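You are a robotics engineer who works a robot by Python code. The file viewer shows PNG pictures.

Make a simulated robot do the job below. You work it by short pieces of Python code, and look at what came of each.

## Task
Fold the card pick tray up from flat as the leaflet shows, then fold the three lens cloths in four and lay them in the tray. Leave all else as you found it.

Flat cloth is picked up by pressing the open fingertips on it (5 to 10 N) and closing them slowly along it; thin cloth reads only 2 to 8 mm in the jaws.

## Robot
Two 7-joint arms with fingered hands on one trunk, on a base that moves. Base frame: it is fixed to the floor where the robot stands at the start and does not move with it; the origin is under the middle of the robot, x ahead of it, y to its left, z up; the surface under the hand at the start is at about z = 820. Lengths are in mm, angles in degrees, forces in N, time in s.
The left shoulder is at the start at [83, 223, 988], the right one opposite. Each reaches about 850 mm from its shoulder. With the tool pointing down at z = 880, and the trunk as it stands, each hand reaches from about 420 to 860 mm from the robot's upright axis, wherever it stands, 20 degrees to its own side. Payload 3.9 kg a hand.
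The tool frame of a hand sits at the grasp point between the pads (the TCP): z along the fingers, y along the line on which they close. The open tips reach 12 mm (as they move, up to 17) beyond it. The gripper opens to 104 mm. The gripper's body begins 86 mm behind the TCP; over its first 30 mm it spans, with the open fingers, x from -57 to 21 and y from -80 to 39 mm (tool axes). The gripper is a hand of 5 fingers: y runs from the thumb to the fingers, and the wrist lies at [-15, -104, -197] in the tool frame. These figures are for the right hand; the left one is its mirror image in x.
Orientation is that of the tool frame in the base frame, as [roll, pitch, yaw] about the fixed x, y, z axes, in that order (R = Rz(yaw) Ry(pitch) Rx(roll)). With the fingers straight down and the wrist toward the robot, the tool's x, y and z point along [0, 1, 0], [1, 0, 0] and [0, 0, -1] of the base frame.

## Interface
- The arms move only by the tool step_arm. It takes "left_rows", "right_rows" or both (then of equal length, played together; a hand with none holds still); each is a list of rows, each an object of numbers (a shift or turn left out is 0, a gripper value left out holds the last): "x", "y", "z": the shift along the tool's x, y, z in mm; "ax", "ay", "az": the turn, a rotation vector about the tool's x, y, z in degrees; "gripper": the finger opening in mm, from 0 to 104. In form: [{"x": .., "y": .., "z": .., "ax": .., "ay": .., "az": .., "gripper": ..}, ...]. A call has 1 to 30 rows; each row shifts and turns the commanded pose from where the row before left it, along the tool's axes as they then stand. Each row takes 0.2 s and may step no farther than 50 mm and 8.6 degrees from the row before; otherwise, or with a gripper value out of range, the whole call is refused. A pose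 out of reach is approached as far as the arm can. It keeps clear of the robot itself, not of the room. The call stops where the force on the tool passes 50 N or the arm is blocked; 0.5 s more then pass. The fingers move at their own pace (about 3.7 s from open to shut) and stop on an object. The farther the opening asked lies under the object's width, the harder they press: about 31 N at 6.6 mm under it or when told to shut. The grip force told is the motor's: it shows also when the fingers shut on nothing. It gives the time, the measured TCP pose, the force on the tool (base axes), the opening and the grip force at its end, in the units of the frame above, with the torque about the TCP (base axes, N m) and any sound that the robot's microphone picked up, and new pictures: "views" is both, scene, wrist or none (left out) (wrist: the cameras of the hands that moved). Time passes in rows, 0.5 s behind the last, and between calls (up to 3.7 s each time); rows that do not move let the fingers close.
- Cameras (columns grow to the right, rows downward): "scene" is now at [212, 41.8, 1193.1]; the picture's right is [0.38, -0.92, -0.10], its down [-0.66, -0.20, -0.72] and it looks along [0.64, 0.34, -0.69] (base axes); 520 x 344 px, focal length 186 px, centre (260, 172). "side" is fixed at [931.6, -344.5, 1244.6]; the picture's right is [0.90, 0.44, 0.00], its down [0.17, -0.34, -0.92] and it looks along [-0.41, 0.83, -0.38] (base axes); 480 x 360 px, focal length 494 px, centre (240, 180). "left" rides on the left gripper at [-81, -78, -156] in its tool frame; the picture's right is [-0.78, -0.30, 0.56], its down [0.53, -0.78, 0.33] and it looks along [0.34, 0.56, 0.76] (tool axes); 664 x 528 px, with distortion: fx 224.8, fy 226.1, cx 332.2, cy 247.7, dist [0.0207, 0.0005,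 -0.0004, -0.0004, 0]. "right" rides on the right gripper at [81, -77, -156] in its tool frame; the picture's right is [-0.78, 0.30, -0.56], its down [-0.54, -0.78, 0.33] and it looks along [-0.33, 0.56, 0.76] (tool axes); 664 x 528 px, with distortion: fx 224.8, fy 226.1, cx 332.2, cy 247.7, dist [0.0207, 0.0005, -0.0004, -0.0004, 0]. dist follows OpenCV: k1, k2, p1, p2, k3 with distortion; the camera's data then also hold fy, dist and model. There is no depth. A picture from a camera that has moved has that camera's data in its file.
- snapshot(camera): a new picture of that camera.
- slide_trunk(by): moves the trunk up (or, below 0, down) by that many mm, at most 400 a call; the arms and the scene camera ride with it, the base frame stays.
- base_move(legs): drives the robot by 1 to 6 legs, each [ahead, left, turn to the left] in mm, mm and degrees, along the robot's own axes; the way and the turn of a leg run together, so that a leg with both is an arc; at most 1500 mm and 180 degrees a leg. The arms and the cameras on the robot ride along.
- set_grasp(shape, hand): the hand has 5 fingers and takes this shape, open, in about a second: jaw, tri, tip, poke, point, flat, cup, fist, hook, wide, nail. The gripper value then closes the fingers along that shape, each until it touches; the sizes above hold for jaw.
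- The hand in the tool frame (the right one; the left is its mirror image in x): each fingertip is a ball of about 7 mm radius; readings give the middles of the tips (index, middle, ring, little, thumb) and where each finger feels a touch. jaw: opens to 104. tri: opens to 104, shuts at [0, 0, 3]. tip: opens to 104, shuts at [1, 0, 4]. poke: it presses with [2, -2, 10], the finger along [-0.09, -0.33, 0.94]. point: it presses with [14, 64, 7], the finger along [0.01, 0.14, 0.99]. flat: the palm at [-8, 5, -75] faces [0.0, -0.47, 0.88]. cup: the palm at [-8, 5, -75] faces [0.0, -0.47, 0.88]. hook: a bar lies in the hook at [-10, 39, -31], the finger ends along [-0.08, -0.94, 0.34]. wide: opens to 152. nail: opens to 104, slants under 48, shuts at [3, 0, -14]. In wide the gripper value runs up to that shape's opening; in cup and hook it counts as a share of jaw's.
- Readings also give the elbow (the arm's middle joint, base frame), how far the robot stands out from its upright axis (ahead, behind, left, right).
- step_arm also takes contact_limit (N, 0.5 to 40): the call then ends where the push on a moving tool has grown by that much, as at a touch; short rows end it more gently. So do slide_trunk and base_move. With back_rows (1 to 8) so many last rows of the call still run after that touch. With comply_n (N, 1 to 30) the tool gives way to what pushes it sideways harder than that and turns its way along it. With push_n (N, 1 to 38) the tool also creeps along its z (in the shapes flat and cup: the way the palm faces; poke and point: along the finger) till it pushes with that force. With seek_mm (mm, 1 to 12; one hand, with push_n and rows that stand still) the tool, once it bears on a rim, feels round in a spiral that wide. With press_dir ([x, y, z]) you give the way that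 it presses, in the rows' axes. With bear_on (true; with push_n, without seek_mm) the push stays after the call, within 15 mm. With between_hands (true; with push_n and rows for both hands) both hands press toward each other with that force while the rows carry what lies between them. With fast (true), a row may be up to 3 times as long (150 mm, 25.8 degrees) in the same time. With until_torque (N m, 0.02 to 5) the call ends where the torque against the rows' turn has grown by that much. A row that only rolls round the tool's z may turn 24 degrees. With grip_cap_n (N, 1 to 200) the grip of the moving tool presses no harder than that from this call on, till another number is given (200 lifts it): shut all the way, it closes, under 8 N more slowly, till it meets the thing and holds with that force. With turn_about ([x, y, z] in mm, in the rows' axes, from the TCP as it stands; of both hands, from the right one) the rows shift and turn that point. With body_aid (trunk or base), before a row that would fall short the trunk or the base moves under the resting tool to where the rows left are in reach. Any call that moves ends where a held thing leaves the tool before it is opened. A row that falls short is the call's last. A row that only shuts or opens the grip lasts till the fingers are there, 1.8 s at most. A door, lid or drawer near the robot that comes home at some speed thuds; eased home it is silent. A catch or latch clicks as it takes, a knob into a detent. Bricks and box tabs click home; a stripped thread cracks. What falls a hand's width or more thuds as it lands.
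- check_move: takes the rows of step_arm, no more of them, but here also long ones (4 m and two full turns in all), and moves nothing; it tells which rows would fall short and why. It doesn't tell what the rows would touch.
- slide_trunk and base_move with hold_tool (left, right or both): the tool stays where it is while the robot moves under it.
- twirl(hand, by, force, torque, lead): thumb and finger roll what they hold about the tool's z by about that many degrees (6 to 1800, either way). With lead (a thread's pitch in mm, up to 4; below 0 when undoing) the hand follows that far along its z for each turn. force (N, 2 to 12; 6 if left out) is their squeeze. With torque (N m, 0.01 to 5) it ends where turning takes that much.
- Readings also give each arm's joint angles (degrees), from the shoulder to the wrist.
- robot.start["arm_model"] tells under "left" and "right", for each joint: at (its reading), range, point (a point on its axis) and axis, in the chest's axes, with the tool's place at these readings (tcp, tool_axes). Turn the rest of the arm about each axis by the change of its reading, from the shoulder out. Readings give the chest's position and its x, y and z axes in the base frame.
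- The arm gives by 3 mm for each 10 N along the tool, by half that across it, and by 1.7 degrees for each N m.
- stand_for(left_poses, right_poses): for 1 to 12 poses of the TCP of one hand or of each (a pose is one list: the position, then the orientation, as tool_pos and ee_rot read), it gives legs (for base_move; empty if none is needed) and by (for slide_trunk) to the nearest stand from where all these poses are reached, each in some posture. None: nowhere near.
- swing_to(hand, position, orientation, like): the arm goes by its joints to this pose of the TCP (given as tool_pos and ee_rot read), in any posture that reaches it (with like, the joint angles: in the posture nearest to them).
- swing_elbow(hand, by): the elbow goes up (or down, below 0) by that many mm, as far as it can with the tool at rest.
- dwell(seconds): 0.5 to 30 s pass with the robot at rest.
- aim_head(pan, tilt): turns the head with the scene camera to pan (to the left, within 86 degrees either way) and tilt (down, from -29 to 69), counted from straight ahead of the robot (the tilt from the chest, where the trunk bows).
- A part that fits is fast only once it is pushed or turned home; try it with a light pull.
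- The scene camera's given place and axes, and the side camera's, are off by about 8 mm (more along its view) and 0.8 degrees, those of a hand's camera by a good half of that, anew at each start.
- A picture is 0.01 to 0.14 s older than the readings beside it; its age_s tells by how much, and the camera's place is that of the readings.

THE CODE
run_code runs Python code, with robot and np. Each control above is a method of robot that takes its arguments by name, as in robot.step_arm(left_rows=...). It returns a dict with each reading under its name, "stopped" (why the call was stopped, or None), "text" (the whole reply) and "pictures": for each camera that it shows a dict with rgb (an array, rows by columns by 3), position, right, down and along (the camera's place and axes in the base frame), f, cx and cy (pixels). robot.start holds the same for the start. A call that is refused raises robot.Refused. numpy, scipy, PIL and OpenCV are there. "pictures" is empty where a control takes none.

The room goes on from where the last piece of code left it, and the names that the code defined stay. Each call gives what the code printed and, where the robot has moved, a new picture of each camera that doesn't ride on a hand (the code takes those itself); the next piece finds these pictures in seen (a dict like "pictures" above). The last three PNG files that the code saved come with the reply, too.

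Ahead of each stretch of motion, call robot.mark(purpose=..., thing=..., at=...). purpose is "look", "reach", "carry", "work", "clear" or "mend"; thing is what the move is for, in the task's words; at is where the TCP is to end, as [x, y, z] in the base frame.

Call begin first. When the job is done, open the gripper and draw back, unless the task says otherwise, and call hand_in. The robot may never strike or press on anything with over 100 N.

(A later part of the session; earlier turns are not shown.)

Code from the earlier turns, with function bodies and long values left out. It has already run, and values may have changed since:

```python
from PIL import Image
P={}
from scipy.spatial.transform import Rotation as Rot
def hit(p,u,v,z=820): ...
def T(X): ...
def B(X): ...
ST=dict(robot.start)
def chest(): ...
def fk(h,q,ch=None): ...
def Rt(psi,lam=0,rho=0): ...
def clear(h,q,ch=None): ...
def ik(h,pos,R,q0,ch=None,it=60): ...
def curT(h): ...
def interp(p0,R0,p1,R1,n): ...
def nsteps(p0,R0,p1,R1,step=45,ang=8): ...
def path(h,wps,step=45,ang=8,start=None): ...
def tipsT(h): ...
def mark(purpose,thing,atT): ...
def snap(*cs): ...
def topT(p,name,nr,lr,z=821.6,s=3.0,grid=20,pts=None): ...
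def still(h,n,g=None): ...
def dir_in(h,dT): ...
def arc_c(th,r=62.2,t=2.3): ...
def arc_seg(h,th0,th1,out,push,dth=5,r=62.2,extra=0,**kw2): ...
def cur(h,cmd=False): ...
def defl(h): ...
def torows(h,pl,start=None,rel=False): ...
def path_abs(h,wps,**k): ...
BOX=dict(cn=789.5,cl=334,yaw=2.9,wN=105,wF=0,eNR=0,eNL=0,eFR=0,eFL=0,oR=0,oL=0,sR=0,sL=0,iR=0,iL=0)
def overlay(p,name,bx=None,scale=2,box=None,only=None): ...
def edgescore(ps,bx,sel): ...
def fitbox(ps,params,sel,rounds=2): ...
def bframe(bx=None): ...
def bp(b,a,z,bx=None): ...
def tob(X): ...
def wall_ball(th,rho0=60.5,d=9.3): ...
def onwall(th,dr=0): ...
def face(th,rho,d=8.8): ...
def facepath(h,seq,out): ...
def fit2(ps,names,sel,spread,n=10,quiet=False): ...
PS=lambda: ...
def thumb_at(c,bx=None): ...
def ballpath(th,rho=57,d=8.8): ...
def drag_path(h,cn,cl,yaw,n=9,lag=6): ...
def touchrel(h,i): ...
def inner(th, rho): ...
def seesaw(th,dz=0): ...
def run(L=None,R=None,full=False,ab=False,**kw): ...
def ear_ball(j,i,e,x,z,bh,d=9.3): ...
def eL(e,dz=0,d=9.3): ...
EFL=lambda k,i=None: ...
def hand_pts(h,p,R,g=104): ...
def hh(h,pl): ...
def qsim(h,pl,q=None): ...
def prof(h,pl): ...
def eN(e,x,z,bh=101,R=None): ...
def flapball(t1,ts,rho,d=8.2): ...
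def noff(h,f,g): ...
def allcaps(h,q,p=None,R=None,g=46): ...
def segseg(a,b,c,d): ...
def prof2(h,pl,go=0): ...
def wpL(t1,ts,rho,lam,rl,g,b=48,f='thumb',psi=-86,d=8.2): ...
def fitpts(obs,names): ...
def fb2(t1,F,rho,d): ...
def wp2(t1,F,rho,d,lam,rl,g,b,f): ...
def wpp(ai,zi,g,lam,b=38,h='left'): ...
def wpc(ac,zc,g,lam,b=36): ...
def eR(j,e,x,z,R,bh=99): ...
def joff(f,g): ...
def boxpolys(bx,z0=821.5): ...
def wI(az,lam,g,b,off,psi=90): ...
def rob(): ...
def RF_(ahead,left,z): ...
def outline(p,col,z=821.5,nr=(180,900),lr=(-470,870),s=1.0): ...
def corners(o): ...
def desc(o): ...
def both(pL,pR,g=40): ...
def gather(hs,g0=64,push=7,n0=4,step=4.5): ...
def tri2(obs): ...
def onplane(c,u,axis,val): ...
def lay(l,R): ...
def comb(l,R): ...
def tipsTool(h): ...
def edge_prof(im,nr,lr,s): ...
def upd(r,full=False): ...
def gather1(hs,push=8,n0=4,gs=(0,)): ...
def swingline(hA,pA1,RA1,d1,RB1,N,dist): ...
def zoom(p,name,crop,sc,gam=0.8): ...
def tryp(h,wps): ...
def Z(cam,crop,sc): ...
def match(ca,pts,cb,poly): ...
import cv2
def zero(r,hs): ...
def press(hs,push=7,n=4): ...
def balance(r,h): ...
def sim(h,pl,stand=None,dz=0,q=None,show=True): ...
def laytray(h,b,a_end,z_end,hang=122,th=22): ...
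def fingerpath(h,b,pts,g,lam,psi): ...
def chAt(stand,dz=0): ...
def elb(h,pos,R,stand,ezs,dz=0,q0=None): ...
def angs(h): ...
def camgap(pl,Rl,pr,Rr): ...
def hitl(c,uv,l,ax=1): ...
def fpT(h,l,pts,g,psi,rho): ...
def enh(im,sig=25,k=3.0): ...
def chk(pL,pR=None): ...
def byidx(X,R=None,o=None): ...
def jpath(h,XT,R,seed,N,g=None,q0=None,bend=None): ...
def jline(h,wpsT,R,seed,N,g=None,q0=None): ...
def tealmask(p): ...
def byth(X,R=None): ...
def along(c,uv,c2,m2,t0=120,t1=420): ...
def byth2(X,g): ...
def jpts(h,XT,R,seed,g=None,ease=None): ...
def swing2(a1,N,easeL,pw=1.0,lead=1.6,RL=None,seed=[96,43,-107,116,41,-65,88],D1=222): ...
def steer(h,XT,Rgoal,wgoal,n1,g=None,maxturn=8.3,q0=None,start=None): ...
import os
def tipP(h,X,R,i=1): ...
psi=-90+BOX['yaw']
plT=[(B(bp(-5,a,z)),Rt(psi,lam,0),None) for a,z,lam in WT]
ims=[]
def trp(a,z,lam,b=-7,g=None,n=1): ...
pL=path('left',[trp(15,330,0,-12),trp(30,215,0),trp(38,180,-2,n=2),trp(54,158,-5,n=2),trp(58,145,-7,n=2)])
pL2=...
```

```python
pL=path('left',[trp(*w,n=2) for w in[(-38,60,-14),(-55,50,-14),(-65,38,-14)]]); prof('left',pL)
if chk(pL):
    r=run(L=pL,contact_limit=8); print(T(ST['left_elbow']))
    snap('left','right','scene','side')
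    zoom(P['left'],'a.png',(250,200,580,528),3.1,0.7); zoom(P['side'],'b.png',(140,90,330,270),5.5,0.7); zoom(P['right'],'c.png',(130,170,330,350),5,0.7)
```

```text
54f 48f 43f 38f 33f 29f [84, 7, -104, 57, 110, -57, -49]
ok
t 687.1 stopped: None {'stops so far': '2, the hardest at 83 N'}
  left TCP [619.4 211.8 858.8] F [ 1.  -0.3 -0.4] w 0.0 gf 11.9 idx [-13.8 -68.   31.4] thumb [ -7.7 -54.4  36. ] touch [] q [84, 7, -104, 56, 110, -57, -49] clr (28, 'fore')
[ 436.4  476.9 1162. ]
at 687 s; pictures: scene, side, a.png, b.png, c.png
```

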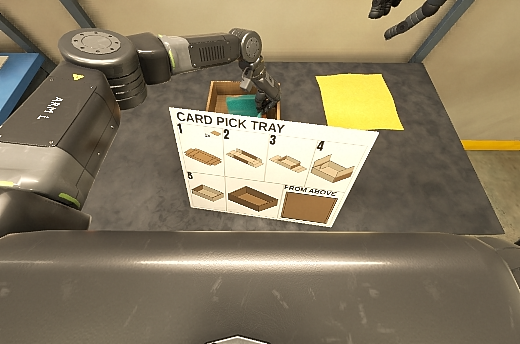

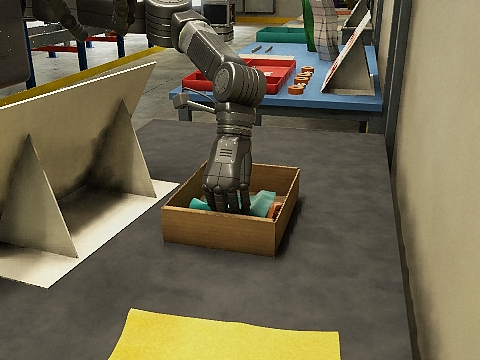

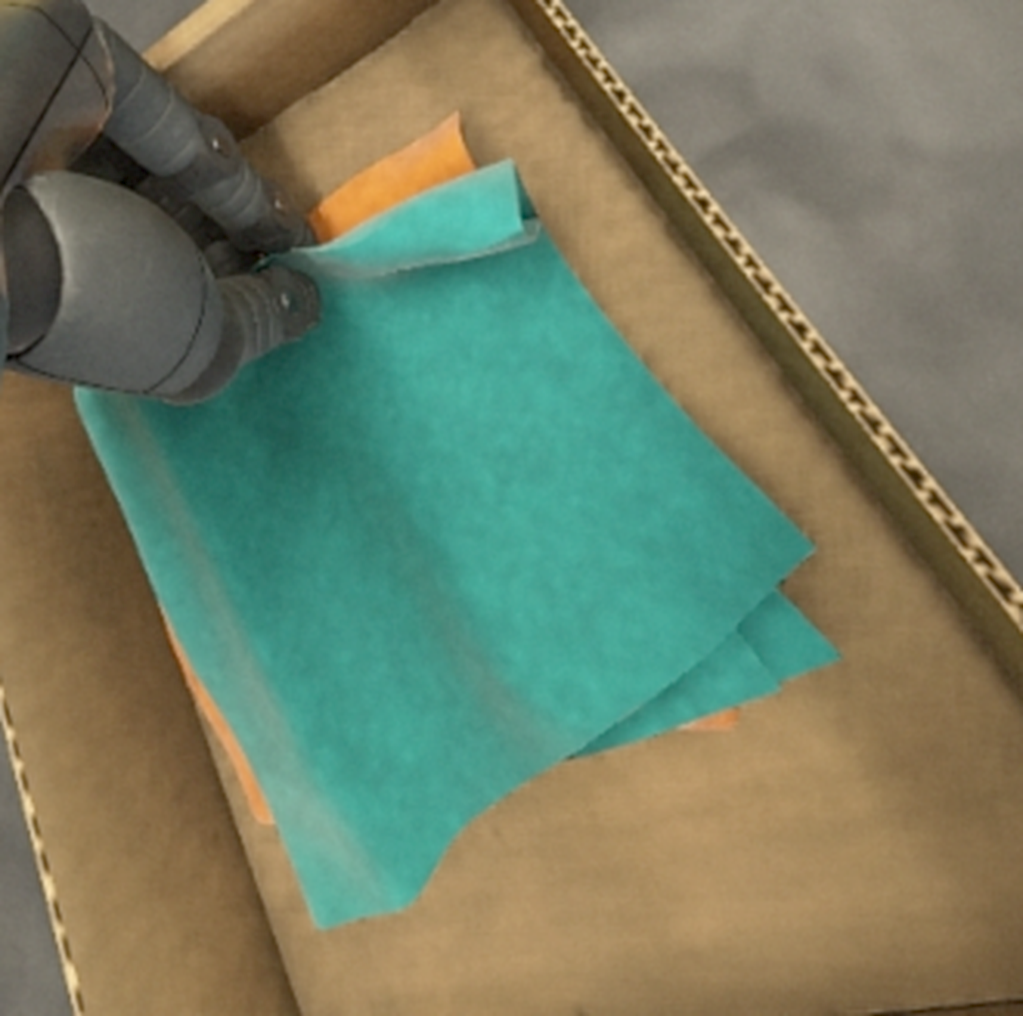

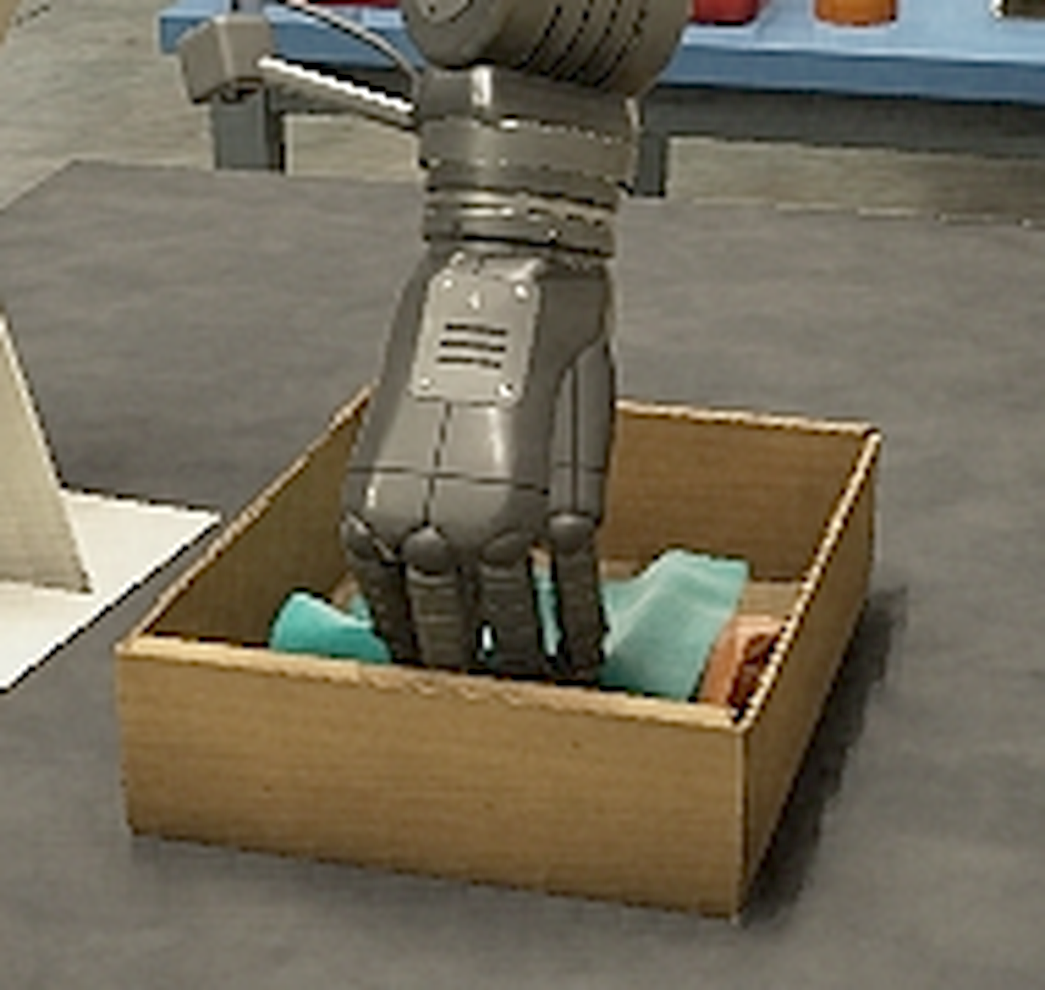

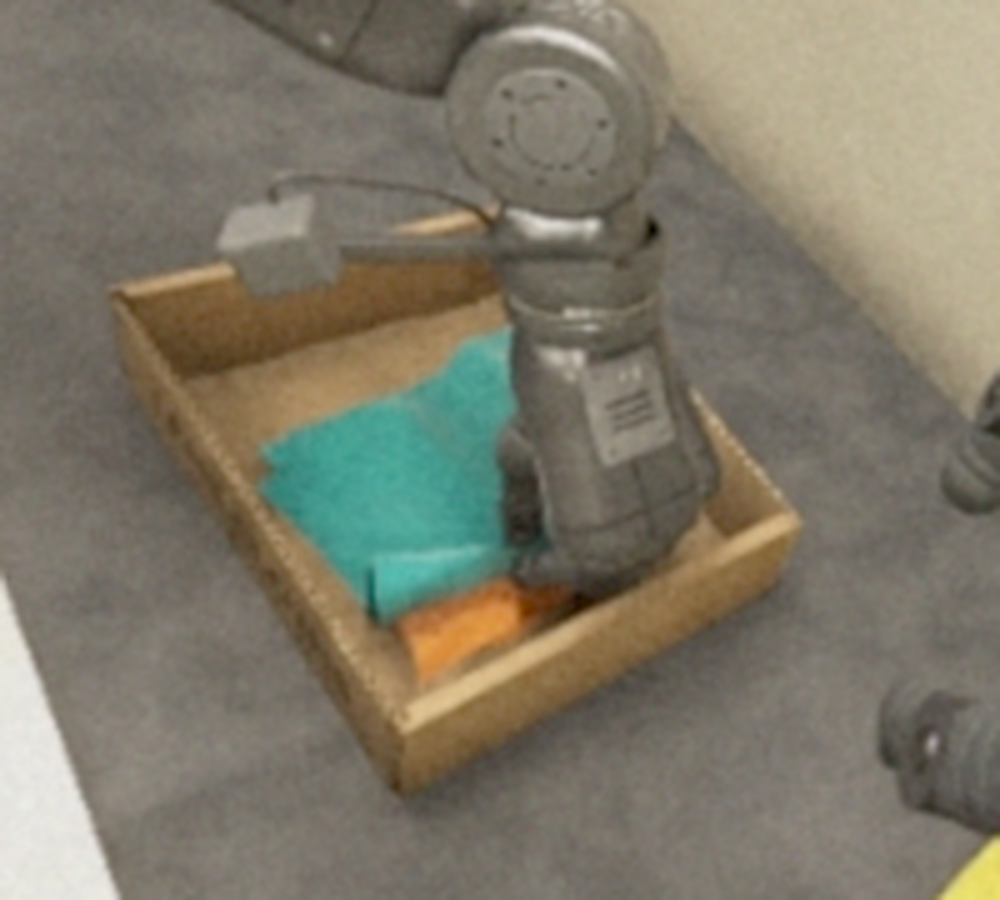

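```python
import inspect
print(curT('left'),curT('right'))
```

```text
[619.4 211.8 858.8] [ 528.5    7.8 1190.7]
at 687 s; pictures: none, as the robot has not moved
```

```python
snap('scene','side','left','right')
for c in ['left','right','side']:
    Image.fromarray(P[c]['rgb']).resize((P[c]['rgb'].shape[1]*2,P[c]['rgb'].shape[0]*2),Image.LANCZOS).save(f'/tmp/{c}.png')
print(ST['left_width'],tipsT('left'),[tob(x) for x in tipsT('left')])
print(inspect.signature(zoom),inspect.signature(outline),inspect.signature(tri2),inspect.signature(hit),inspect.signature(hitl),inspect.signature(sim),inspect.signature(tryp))
```

```text
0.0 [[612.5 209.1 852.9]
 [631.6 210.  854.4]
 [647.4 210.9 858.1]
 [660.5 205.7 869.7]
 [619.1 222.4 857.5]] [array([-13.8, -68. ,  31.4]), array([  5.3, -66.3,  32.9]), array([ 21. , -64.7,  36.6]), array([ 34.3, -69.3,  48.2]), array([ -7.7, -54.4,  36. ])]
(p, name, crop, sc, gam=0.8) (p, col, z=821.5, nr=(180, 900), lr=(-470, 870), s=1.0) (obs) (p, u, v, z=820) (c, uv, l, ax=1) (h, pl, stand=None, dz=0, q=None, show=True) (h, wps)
at 687 s; pictures: left.png, right.png, side.png
```

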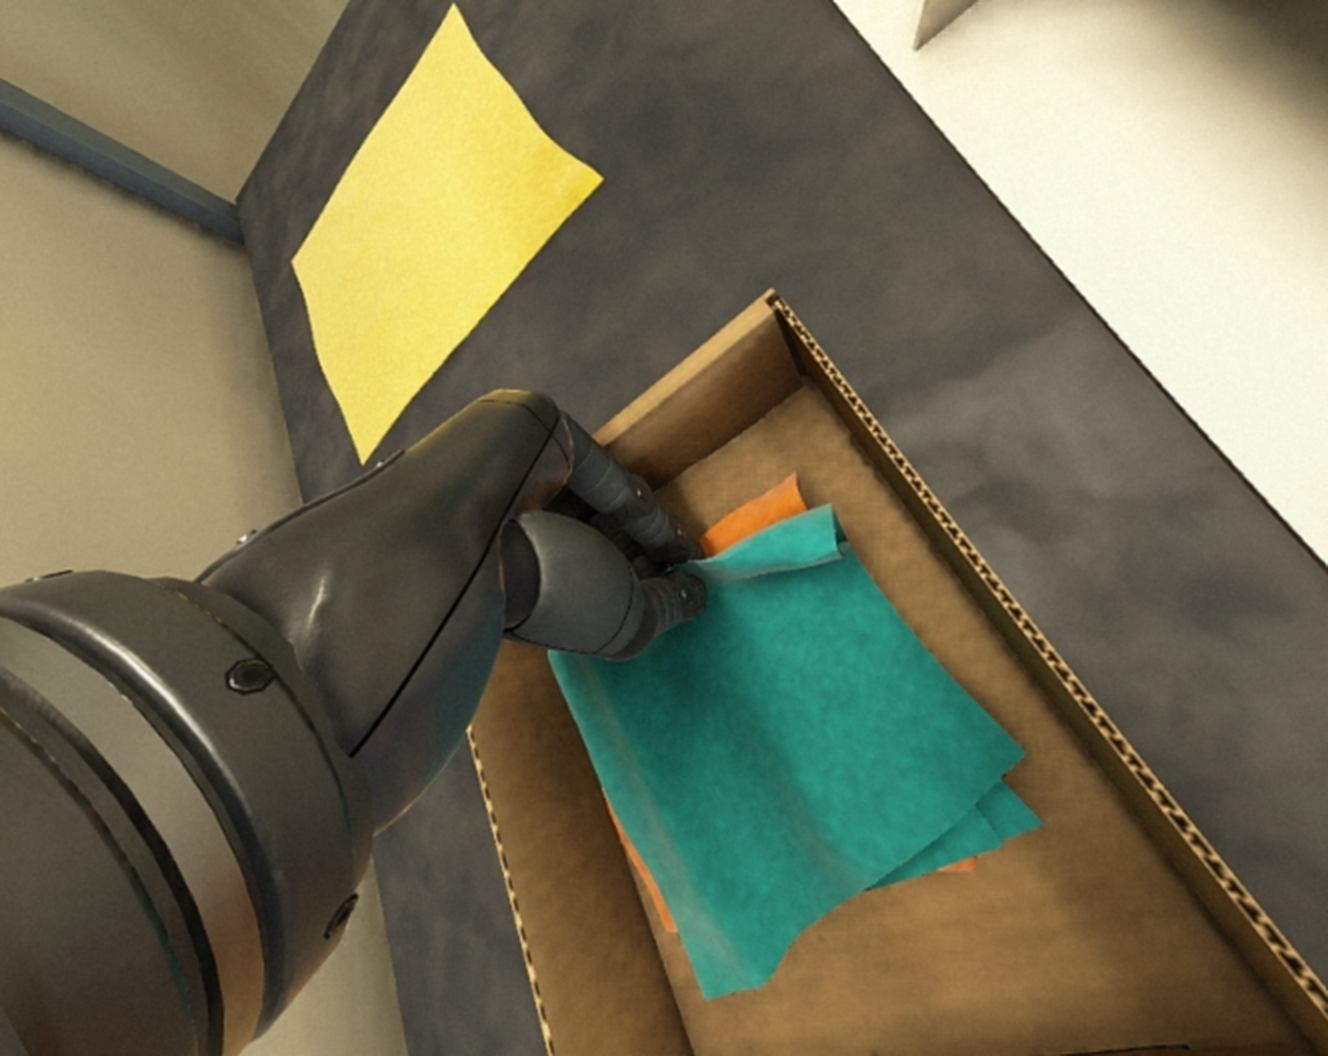

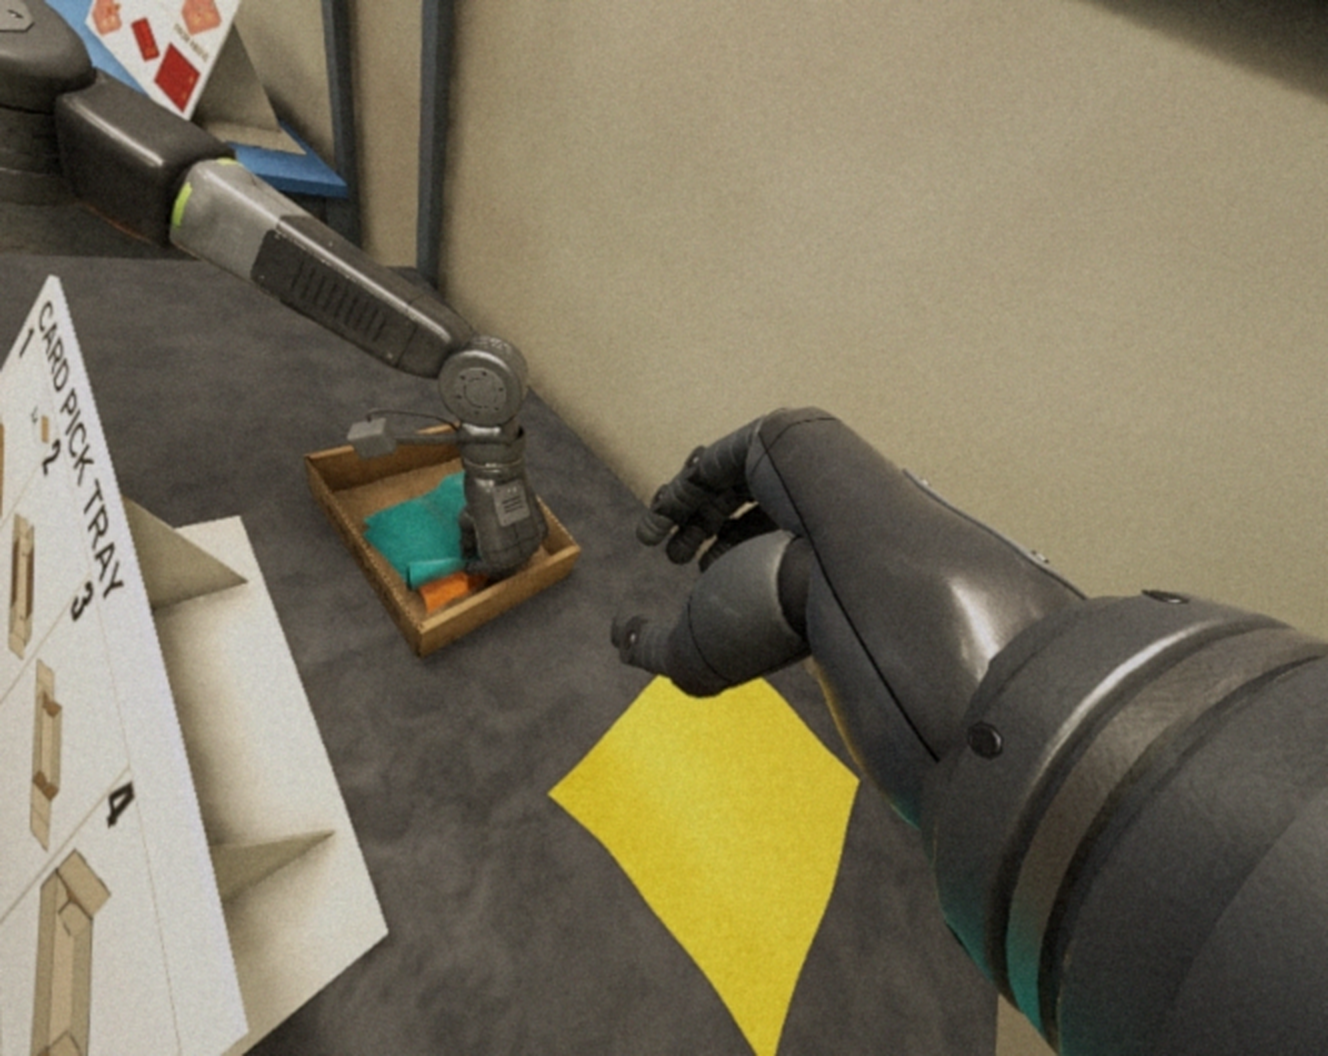

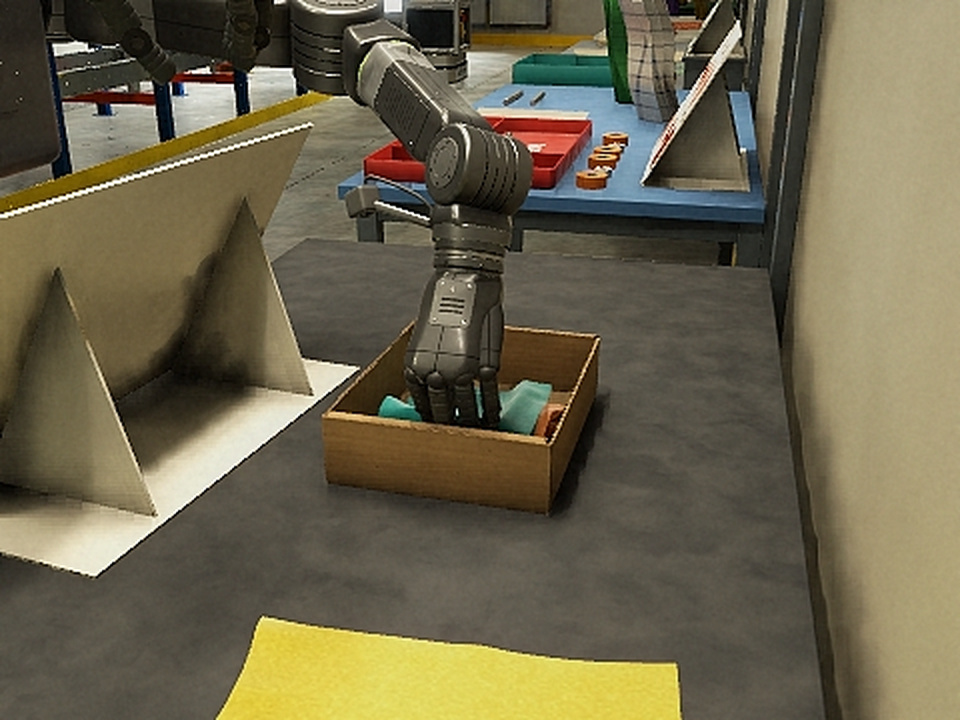

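```python
mark('clear','teal lens cloth',bp(-7,-62,110))
pl=path('left',[trp(-65,38,-14,g=12),trp(-64,38,-14,g=18),trp(-62,39,-14,g=24),trp(-62,39,-14,g=24),trp(-63,50,-14,g=24),trp(-66,66,-14,g=24),trp(-68,88,-14,g=24),trp(-66,115,-14,g=24)])
prof('left',pl); chk(pl)
r=run(L=pl)
snap('left','right','side')
for c in ['left','right','side']:
    Image.fromarray(P[c]['rgb']).resize((P[c]['rgb'].shape[1]*2,P[c]['rgb'].shape[0]*2),Image.LANCZOS).save(f'/tmp/{c}.png')
```

```text
29f 29f 30f 30f 36f 45f 58f 74f [91, 9, -102, 62, 113, -62, -45]
ok
t 689.2 stopped: None {'stops so far': '2, the hardest at 83 N'}
  left TCP [619.4 211.5 937. ] F [ 0.6 -0.8 -0.2] w 23.9 gf 0.0 idx [-12.2 -82.8 107.1] thumb [ -6.1 -45.1 116.8] touch [] q [92, 9, -102, 62, 112, -63, -45] clr (75, 'fore')
at 689 s; pictures: scene, side, left.png, right.png, side.png
```

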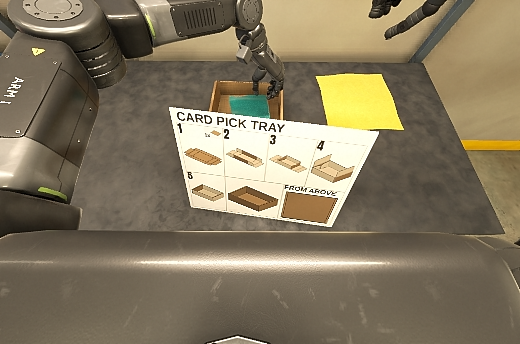

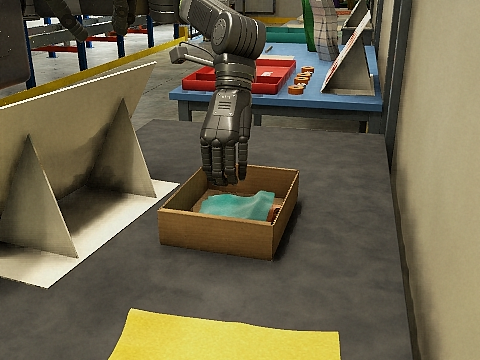

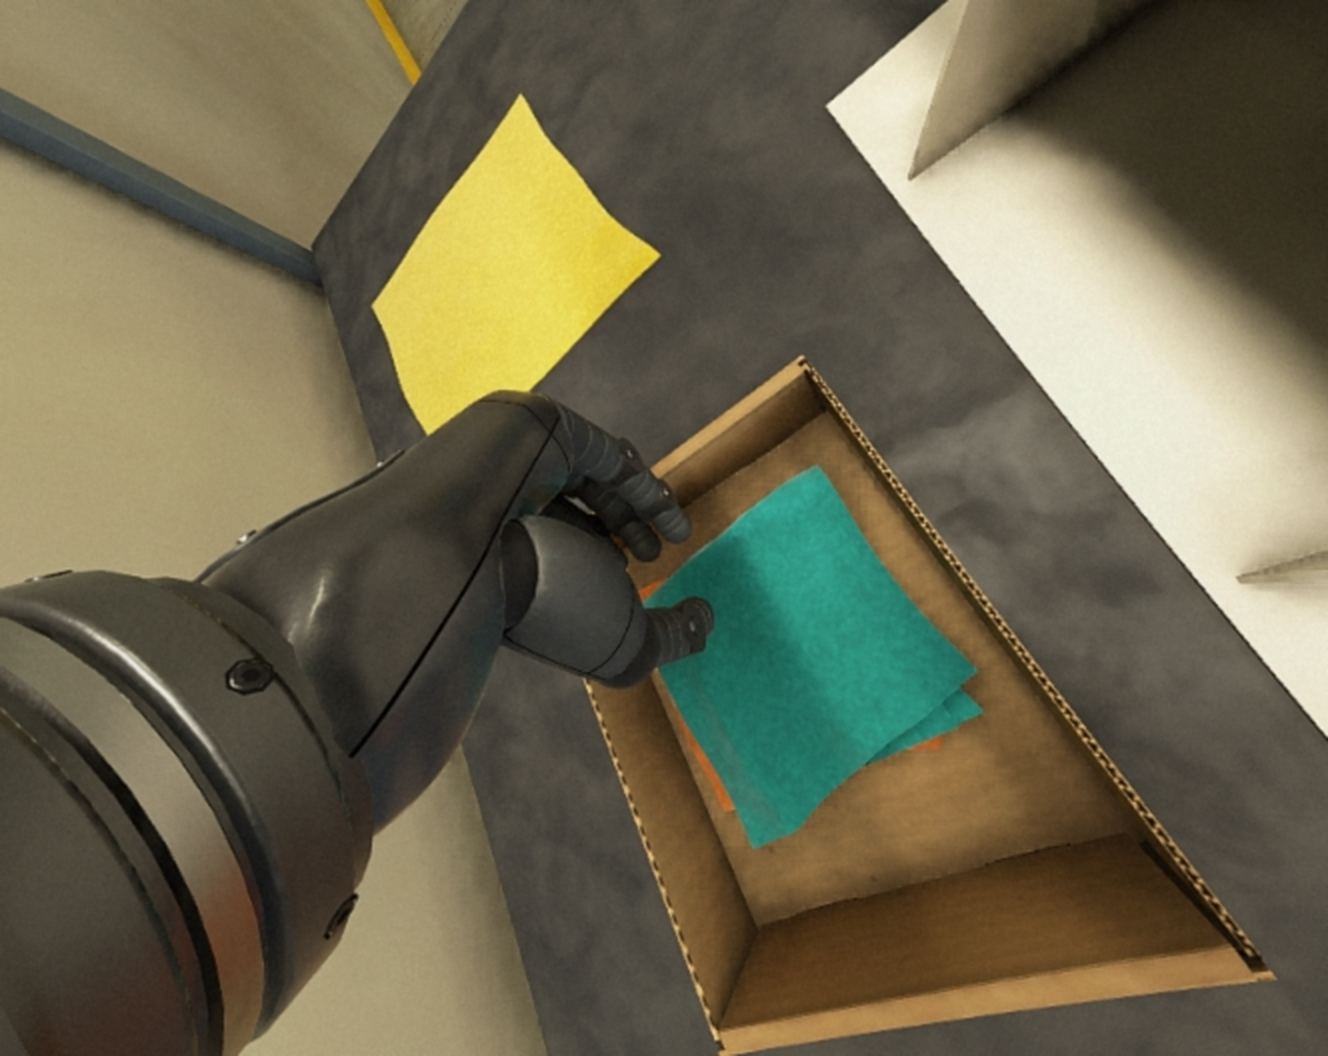

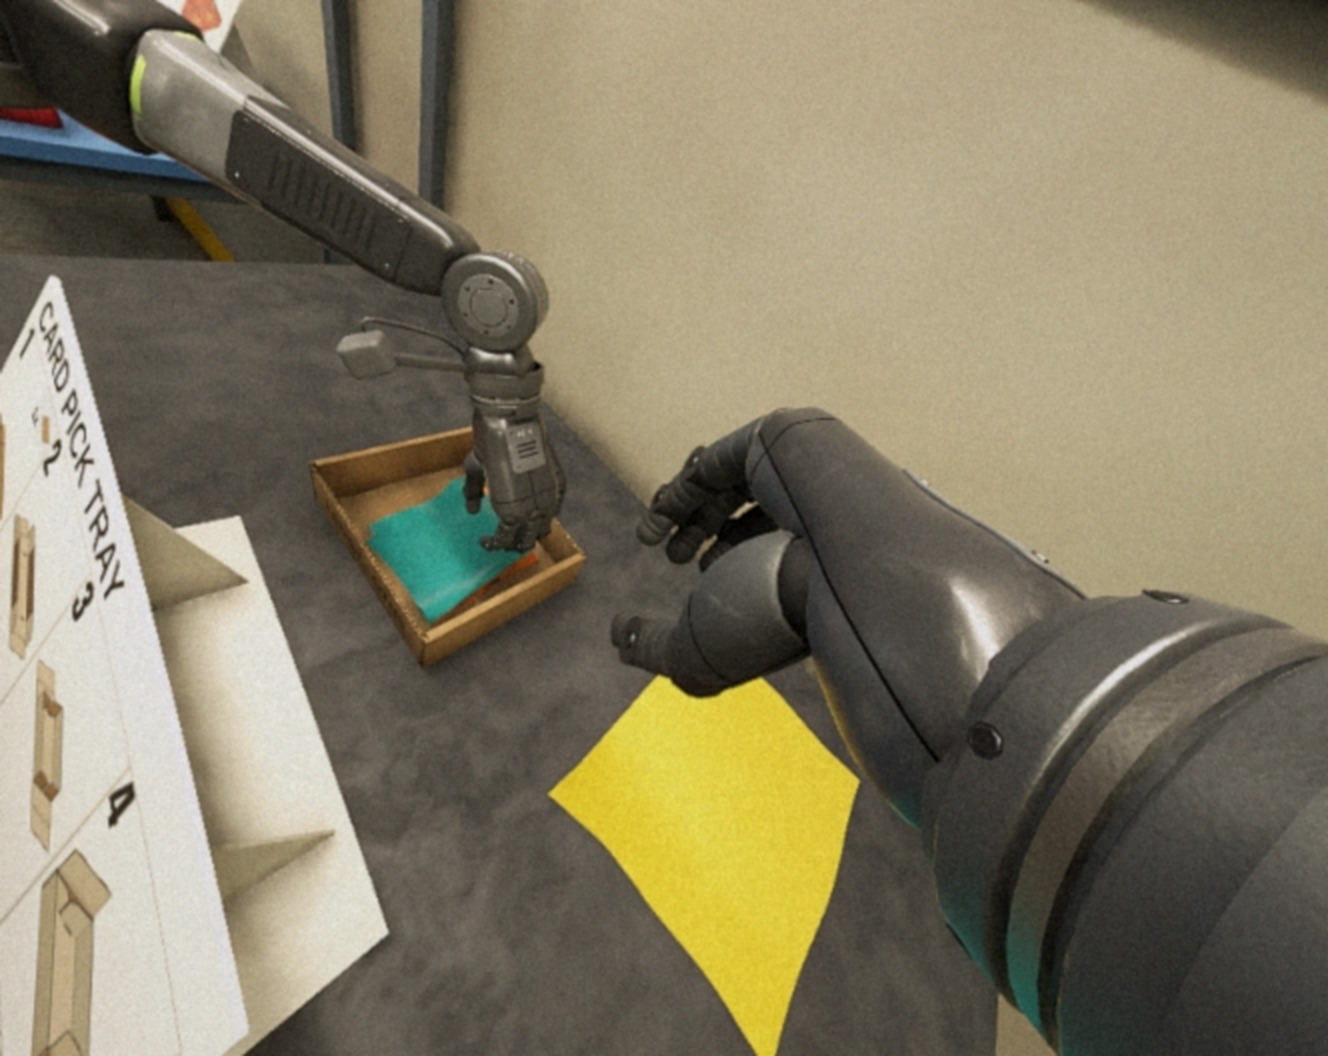

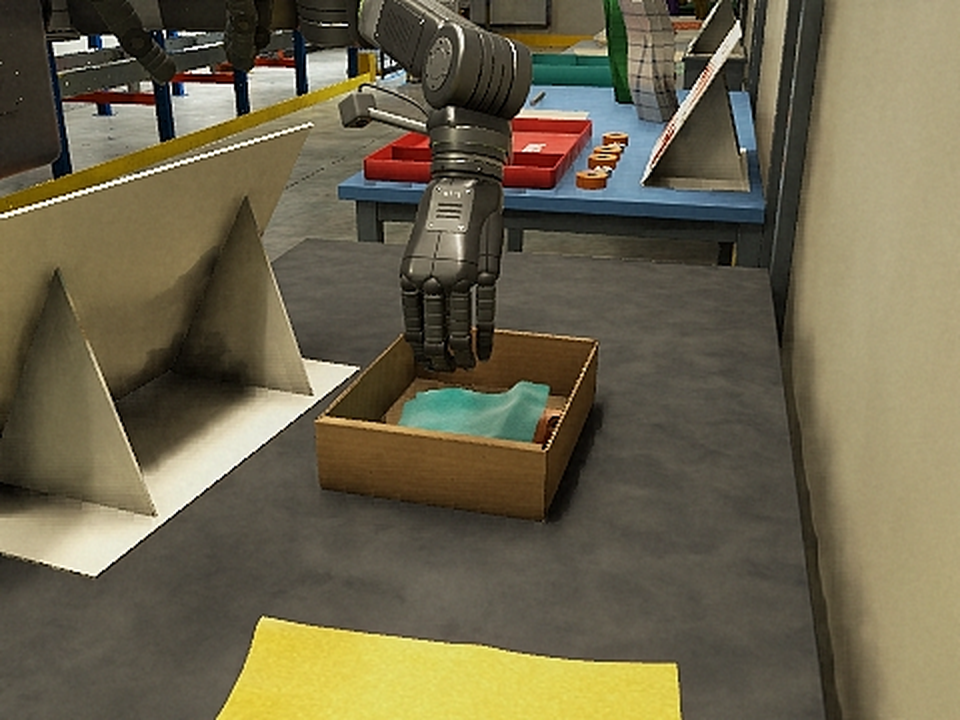

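```python
print(BOX)
def S2(c): return lambda u,v:(c,(u/2-.5,v/2-.5))
zl=S2('left'); zr=S2('right'); zs=S2('side')
for nm,o in [('-a,-b',[zl(803,357),zr(419,641),zs(315,419)]),('-a,+b',[zr(585,557),zs(546,447)]),('+a,-b',[zl(1276,978),zr(311,463)]),('+a,+b',[zl(719,1053),zs(598,341)])]:
    print(nm,tri2(o))
```

```text
{'cn': 629.14, 'cl': 276.44, 'yaw': -2.43, 'wN': 87.24, 'wF': 87.84, 'eNR': 88, 'eNL': 90, 'eFR': 88, 'eFL': 90, 'oR': 90, 'oL': 90, 'sR': 90, 'sL': 90, 'iR': 90, 'iL': 90, 'tip': 0, 'tip2': 0, 'pitch': 0}
-a,-b (array([522.9, 149.2, 884.9]), [1.7, 2.0, 0.6])
-a,+b (array([718.9, 137.2, 886.6]), [1.5, 1.5])
+a,-b (array([536.2, 393. , 885.3]), [1.6, 1.6])
+a,+b (array([731.6, 385.2, 883.4]), [0.5, 0.5])
at 689 s; pictures: none, as the robot has not moved
```

```python
BOX.update(cn=627.4,cl=266.1,yaw=-3.0)
print(r['text'])
print([ (j['range']) for j in robot.start['arm_model']['left']['joints']] if 'joints' in robot.start['arm_model']['left'] else robot.start['arm_model']['left'])
```

```text
time: 689.2
left_tool_pos: [554.7, 347.3, 937.0]
left_ee_rot: [-165.7, -0.2, 10.5]
left_wrist_force: [0.8, -0.6, -0.2]
left_moment: [0.1, 0.08, -0.05]
left_width: 23.9
left_finger_force: 0.0
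left_shape: jaw
left_fingertips: [[-5.2, 19.1, 3.8], [11.0, 18.6, 4.2], [28.6, 19.7, 0.7], [42.2, 22.4, -11.9], [0.8, -19.9, 3.7]]
left_joint angles: [91.6, 9.1, -102.0, 62.3, 112.1, -62.6, -45.2]
left_elbow: [315.0, 578.0, 1207.0]
right_tool_pos: [512.6, 128.5, 1190.8]
right_ee_rot: [164.9, -14.6, 136.4]
right_wrist_force: [-0.4, 0.4, 0.4]
right_moment: [-0.05, -0.03, -0.01]
right_width: 27.6
right_finger_force: 0.2
right_shape: jaw
right_fingertips: [[6.0, 22.1, 4.5], [-10.9, 22.0, 4.0], [-28.0, 22.0, 0.1], [-41.0, 24.4, -12.1], [-0.2, -21.7, 2.8]]
right_joint angles: [124.9, 74.7, -102.0, 115.1, 109.7, -51.4, 14.9]
right_elbow: [262.0, -245.1, 1263.0]
left joints allow a turn about the tool's z of: [30.0, -160.0]
trunk travel left (down, up): [-322.0, 69.0]
robot x, y, heading: [43.6, 247.5, 13.0]
stands out: [590.0, 350.0, 330.0, 600.0]
chest position: [17.3, 244.5, 1208.1]
chest axes: [[0.974, 0.2257, -0.0199], [-0.2257, 0.9742, 0.0016], [0.0197, 0.0029, 0.9998]]
head pan, tilt: [0.0, 66.0]
stops so far: 2, the hardest at 83 N
{'at': [63.13, 105.4, -0.11, 125.54, 108.97, -90.44, 33.97], 'range': [[-66.0, 170.0], [-23.0, 147.0], [-147.0, 147.0], [2.0, 144.0], [-164.0, 164.0], [-115.0, 115.0], [-172.0, 172.0]], 'point': [[38.6, 151.6, 0.7], [38.6, 221.1, 0.8], [15.3, 315.8, 12.8], [-30.2, 536.8, 58.5], [20.2, 498.2, 134.2], [124.3, 382.8, 268.9], [167.6, 382.9, 234.9]], 'axis': [[0.0005, -1.0, -0.0019], [0.4509, -0.0015, 0.8926], [0.2375, -0.9638, -0.1216], [0.8595, 0.2668, -0.4359], [-0.5063, 0.5609, -0.655], [-0.3455, -0.8279, -0.4419], [-0.7862, -0.0018, 0.618]], 'slides': [False, False, False, False, False, False, False], 'tcp': [275.8, 368.3, 104.9], 'tool_axes': [[0.0002, 1.0, 0.0032], [0.9667, -0.001, 0.2559], [0.2559, 0.003, -0.9667]]}
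at 689 s; pictures: none, as the robot has not moved
```

```python
def pose6(X,R): return [float(v) for v in np.r_[B(X),Rot.from_matrix(R).as_euler('xyz',degrees=True)]]
def standT(res):
    if res is None or res.get('legs') is None: return res.get('text') if res else None
    x,y,h=ST['robot x, y, heading']
    for a,b,t in res['legs']:
        k=np.sinc(np.radians(t)/2/np.pi); an=np.radians(h+t/2)
        x+=k*(a*np.cos(an)-b*np.sin(an)); y+=k*(a*np.sin(an)+b*np.cos(an)); h+=t
    return T([x,y,0])[:2],round(h-13.2,1),res.get('by')
lL,lR=-183,-427
Lp=[((200,lL,822),Rt(0,40,-17)),((212,lL,838),Rt(0,40,-17)),((325,lL,925),Rt(0,8,-17)),((431,lL,840),Rt(0,-15,-17)),((378,-305,841),Rt(-96,0,0))]
Rp=[((200,lR,822),Rt(0,40,17)),((212,lR,838),Rt(0,40,17)),((325,lR,925),Rt(0,8,17)),((431,lR,840),Rt(0,-15,17)),((269,-305,832),Rt(0,0,0))]
res=robot.stand_for(left_poses=[pose6(*p) for p in Lp],right_poses=[pose6(*p) for p in Rp]); print(res['text']); print(standT(res))
res=robot.stand_for(left_poses=[pose6(*p) for p in Lp],right_poses=[pose6(*p) for p in Rp+[((650,-165,832),Rt(0,0,0))]]); print(res['text']); print(standT(res))
print(camgap(B(Lp[0][0]),Lp[0][1],B(Rp[0][0]),Rp[0][1]))
```

```text
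legs: [[-150.0, -525.0, 0.0]]
by: 0.0
(array([ -52.9, -293.5]), -0.2, 0.0)
legs: None
by: None
legs: None
by: None
180.3013745635183
at 689 s; pictures: scene, side
```

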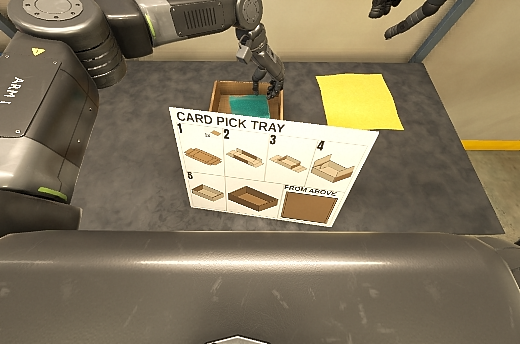

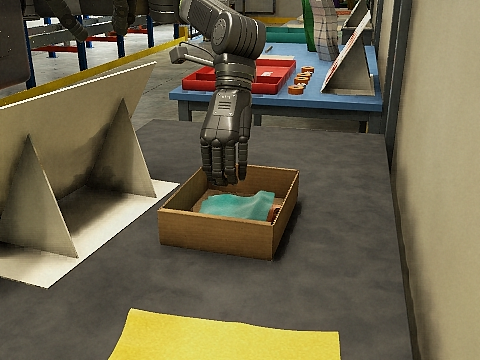

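```python
print(chest(),T(chest()[0]),rob())
def seq(h,wps,stand,dz,q=None,start=None,show=True):
    "way points in table frame; returns final q; prints q at way points"
    c,C=chest(); n0,l0,_=rob(); sh=B([stand[0]-n0,stand[1]-l0,dz]); ch=(c+sh,C)
    q=np.array(ST[h+'_joint angles'] if q is None else q,float); p,R=fk(h,q,ch)[:2]; out=[]
    for w in wps:
        em=0; cm=999
        for a,b in interp(p,R,B(w[0]),w[1],nsteps(p,R,B(w[0]),w[1],30,6)):
            q,e=ik(h,a,b,q,ch); em=max(em,e); cm=min(cm,clear(h,q,ch)[0])
        p,R=B(w[0]),w[1]; pts=fk(h,q,ch)[2]
        if show: print('  ',h,np.round(w[0]).tolist(),'err %.0f/%.0f'%(e,em),'clr',cm,np.round(q).astype(int).tolist(),'elbow',np.round(T(pts[3])).tolist(),'wrist',np.round(T(pts[5])).tolist())
    return q
for st,dz in [((-94,-290),0),((-94,-290),-100),((-94,-290),-150),((-140,-290),-150)]:
    print(st,dz)
    seq('right',[((500,-200,1000),Rt(10,10,5)),((650,-165,832),Rt(0,0,0)),((269,-305,832),Rt(-3,0,0)),((180,lR,880),Rt(0,30,17))]+Rp[:4],st,dz)
```

```text
(array([  17.3,  244.5, 1208.1]), array([[ 0.974 , -0.2257,  0.0197],
       [ 0.2257,  0.9742,  0.0029],
       [-0.0199,  0.0016,  0.9998]])) [  72.7  234.1 1208.1] (np.float64(99.0), np.float64(231.0), -0.1999999999999993)
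(-94, -290) 0
   right [500, -200, 1000] err 0/0 clr 126 [101, 4, -111, 76, 57, -51, 83] elbow [242.0, -517.0, 1256.0] wrist [371.0, -255.0, 1174.0]
   right [650, -165, 832] err 90/90 clr 101 [72, -22, -90, 6, 49, -32, 51] elbow [198.0, -371.0, 1112.0] wrist [461.0, -248.0, 1022.0]
   right [269, -305, 832] err 0/73 clr 119 [69, 21, -104, 117, 25, -92, 107] elbow [206.0, -610.0, 1083.0] wrist [164.0, -314.0, 1029.0]
   right [180, -427, 880] err 6/6 clr 263 [62, 54, -136, 143, -48, -89, 124] elbow [90.0, -767.0, 1093.0] wrist [-1.0, -500.0, 982.0]
   right [200, -427, 822] err 0/0 clr 435 [54, 47, -135, 126, -60, -92, 132] elbow [96.0, -741.0, 1053.0] wrist [2.0, -499.0, 896.0]
   right [212, -427, 838] err 0/0 clr 433 [57, 48, -135, 129, -58, -91, 131] elbow [100.0, -746.0, 1065.0] wrist [14.0, -499.0, 912.0]
   right [325, -427, 925] err 0/0 clr 383 [99, 53, -125, 131, 20, -53, 114] elbow [128.0, -763.0, 1224.0] wrist [196.0, -499.0, 1093.0]
   right [431, -427, 840] err 0/0 clr 354 [101, 29, -137, 86, 86, -24, 71] elbow [210.0, -658.0, 1240.0] wrist [378.0, -499.0, 1045.0]
(-94, -290) -100
   right [500, -200, 1000] err 0/0 clr 126 [113, 4, -110, 75, 72, -53, 74] elbow [226.0, -517.0, 1221.0] wrist [371.0, -255.0, 1174.0]
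   right [650, -165, 832] err 70/70 clr 101 [81, -22, -91, 12, 56, -42, 48] elbow [210.0, -372.0, 1058.0] wrist [470.0, -222.0, 1014.0]
   right [269, -305, 832] err 0/44 clr 118 [84, 20, -100, 125, 43, -96, 109] elbow [229.0, -608.0, 1066.0] wrist [164.0, -314.0, 1029.0]
   right [180, -427, 880] err 128/128 clr 263 [78, 61, -140, 143, -44, -88, 119] elbow [77.0, -794.0, 1052.0] wrist [45.0, -531.0, 905.0]
   right [200, -427, 822] err 13/85 clr 433 [68, 51, -141, 143, -55, -96, 124] elbow [110.0, -759.0, 1006.0] wrist [6.0, -501.0, 885.0]
   right [212, -427, 838] err 25/25 clr 429 [72, 52, -141, 143, -52, -94, 124] elbow [114.0, -762.0, 1022.0] wrist [23.0, -503.0, 892.0]
   right [325, -427, 925] err 0/57 clr 383 [123, 53, -130, 135, 41, -51, 108] elbow [103.0, -764.0, 1206.0] wrist [196.0, -499.0, 1093.0]
   right [431, -427, 840] err 0/0 clr 354 [112, 33, -133, 93, 96, -34, 64] elbow [186.0, -680.0, 1194.0] wrist [378.0, -499.0, 1045.0]
(-94, -290) -150
   right [500, -200, 1000] err 0/0 clr 126 [117, 3, -109, 72, 79, -55, 69] elbow [215.0, -514.0, 1196.0] wrist [371.0, -255.0, 1174.0]
   right [650, -165, 832] err 74/74 clr 101 [86, -22, -90, 11, 60, -46, 45] elbow [213.0, -371.0, 1032.0] wrist [476.0, -222.0, 1010.0]
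   right [269, -305, 832] err 0/41 clr 118 [92, 20, -97, 127, 52, -97, 109] elbow [232.0, -608.0, 1061.0] wrist [164.0, -314.0, 1029.0]
   right [180, -427, 880] err 226/226 clr 263 [79, 88, -125, 143, -30, -62, 109] elbow [-59.0, -839.0, 1039.0] wrist [71.0, -604.0, 899.0]
   right [200, -427, 822] err 68/157 clr 430 [63, 60, -130, 143, -55, -89, 116] elbow [69.0, -788.0, 962.0] wrist [25.0, -512.0, 843.0]
   right [212, -427, 838] err 81/81 clr 428 [68, 61, -128, 143, -51, -86, 116] elbow [70.0, -792.0, 977.0] wrist [46.0, -516.0, 855.0]
   right [325, -427, 925] err 0/106 clr 383 [107, 59, -99, 135, 55, -64, 90] elbow [95.0, -784.0, 1102.0] wrist [196.0, -499.0, 1093.0]
   right [431, -427, 840] err 0/0 clr 354 [98, 42, -103, 94, 85, -57, 62] elbow [172.0, -718.0, 1085.0] wrist [378.0, -499.0, 1045.0]
(-140, -290) -150
   right [500, -200, 1000] err 0/0 clr 126 [114, -1, -109, 57, 84, -53, 57] elbow [177.0, -488.0, 1176.0] wrist [371.0, -255.0, 1174.0]
   right [650, -165, 832] err 92/92 clr 102 [85, -21, -91, 10, 60, -40, 45] elbow [169.0, -376.0, 1028.0] wrist [437.0, -237.0, 1001.0]
   right [269, -305, 832] err 0/72 clr 118 [93, 22, -97, 119, 52, -91, 102] elbow [184.0, -615.0, 1064.0] wrist [164.0, -314.0, 1029.0]
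   right [180, -427, 880] err 155/155 clr 263 [82, 72, -110, 143, -8, -72, 107] elbow [-14.0, -819.0, 1030.0] wrist [82.0, -543.0, 947.0]
   right [200, -427, 822] err 42/119 clr 430 [66, 61, -120, 143, -43, -80, 116] elbow [24.0, -791.0, 975.0] wrist [20.0, -507.0, 870.0]
   right [212, -427, 838] err 49/49 clr 427 [71, 62, -118, 143, -38, -78, 115] elbow [27.0, -793.0, 988.0] wrist [38.0, -508.0, 885.0]
   right [325, -427, 925] err 0/54 clr 383 [107, 56, -101, 125, 57, -59, 86] elbow [66.0, -772.0, 1108.0] wrist [196.0, -499.0, 1093.0]
   right [431, -427, 840] err 0/0 clr 354 [98, 36, -103, 81, 90, -56, 53] elbow [146.0, -690.0, 1084.0] wrist [378.0, -499.0, 1045.0]
at 689 s; pictures: none, as the robot has not moved
```

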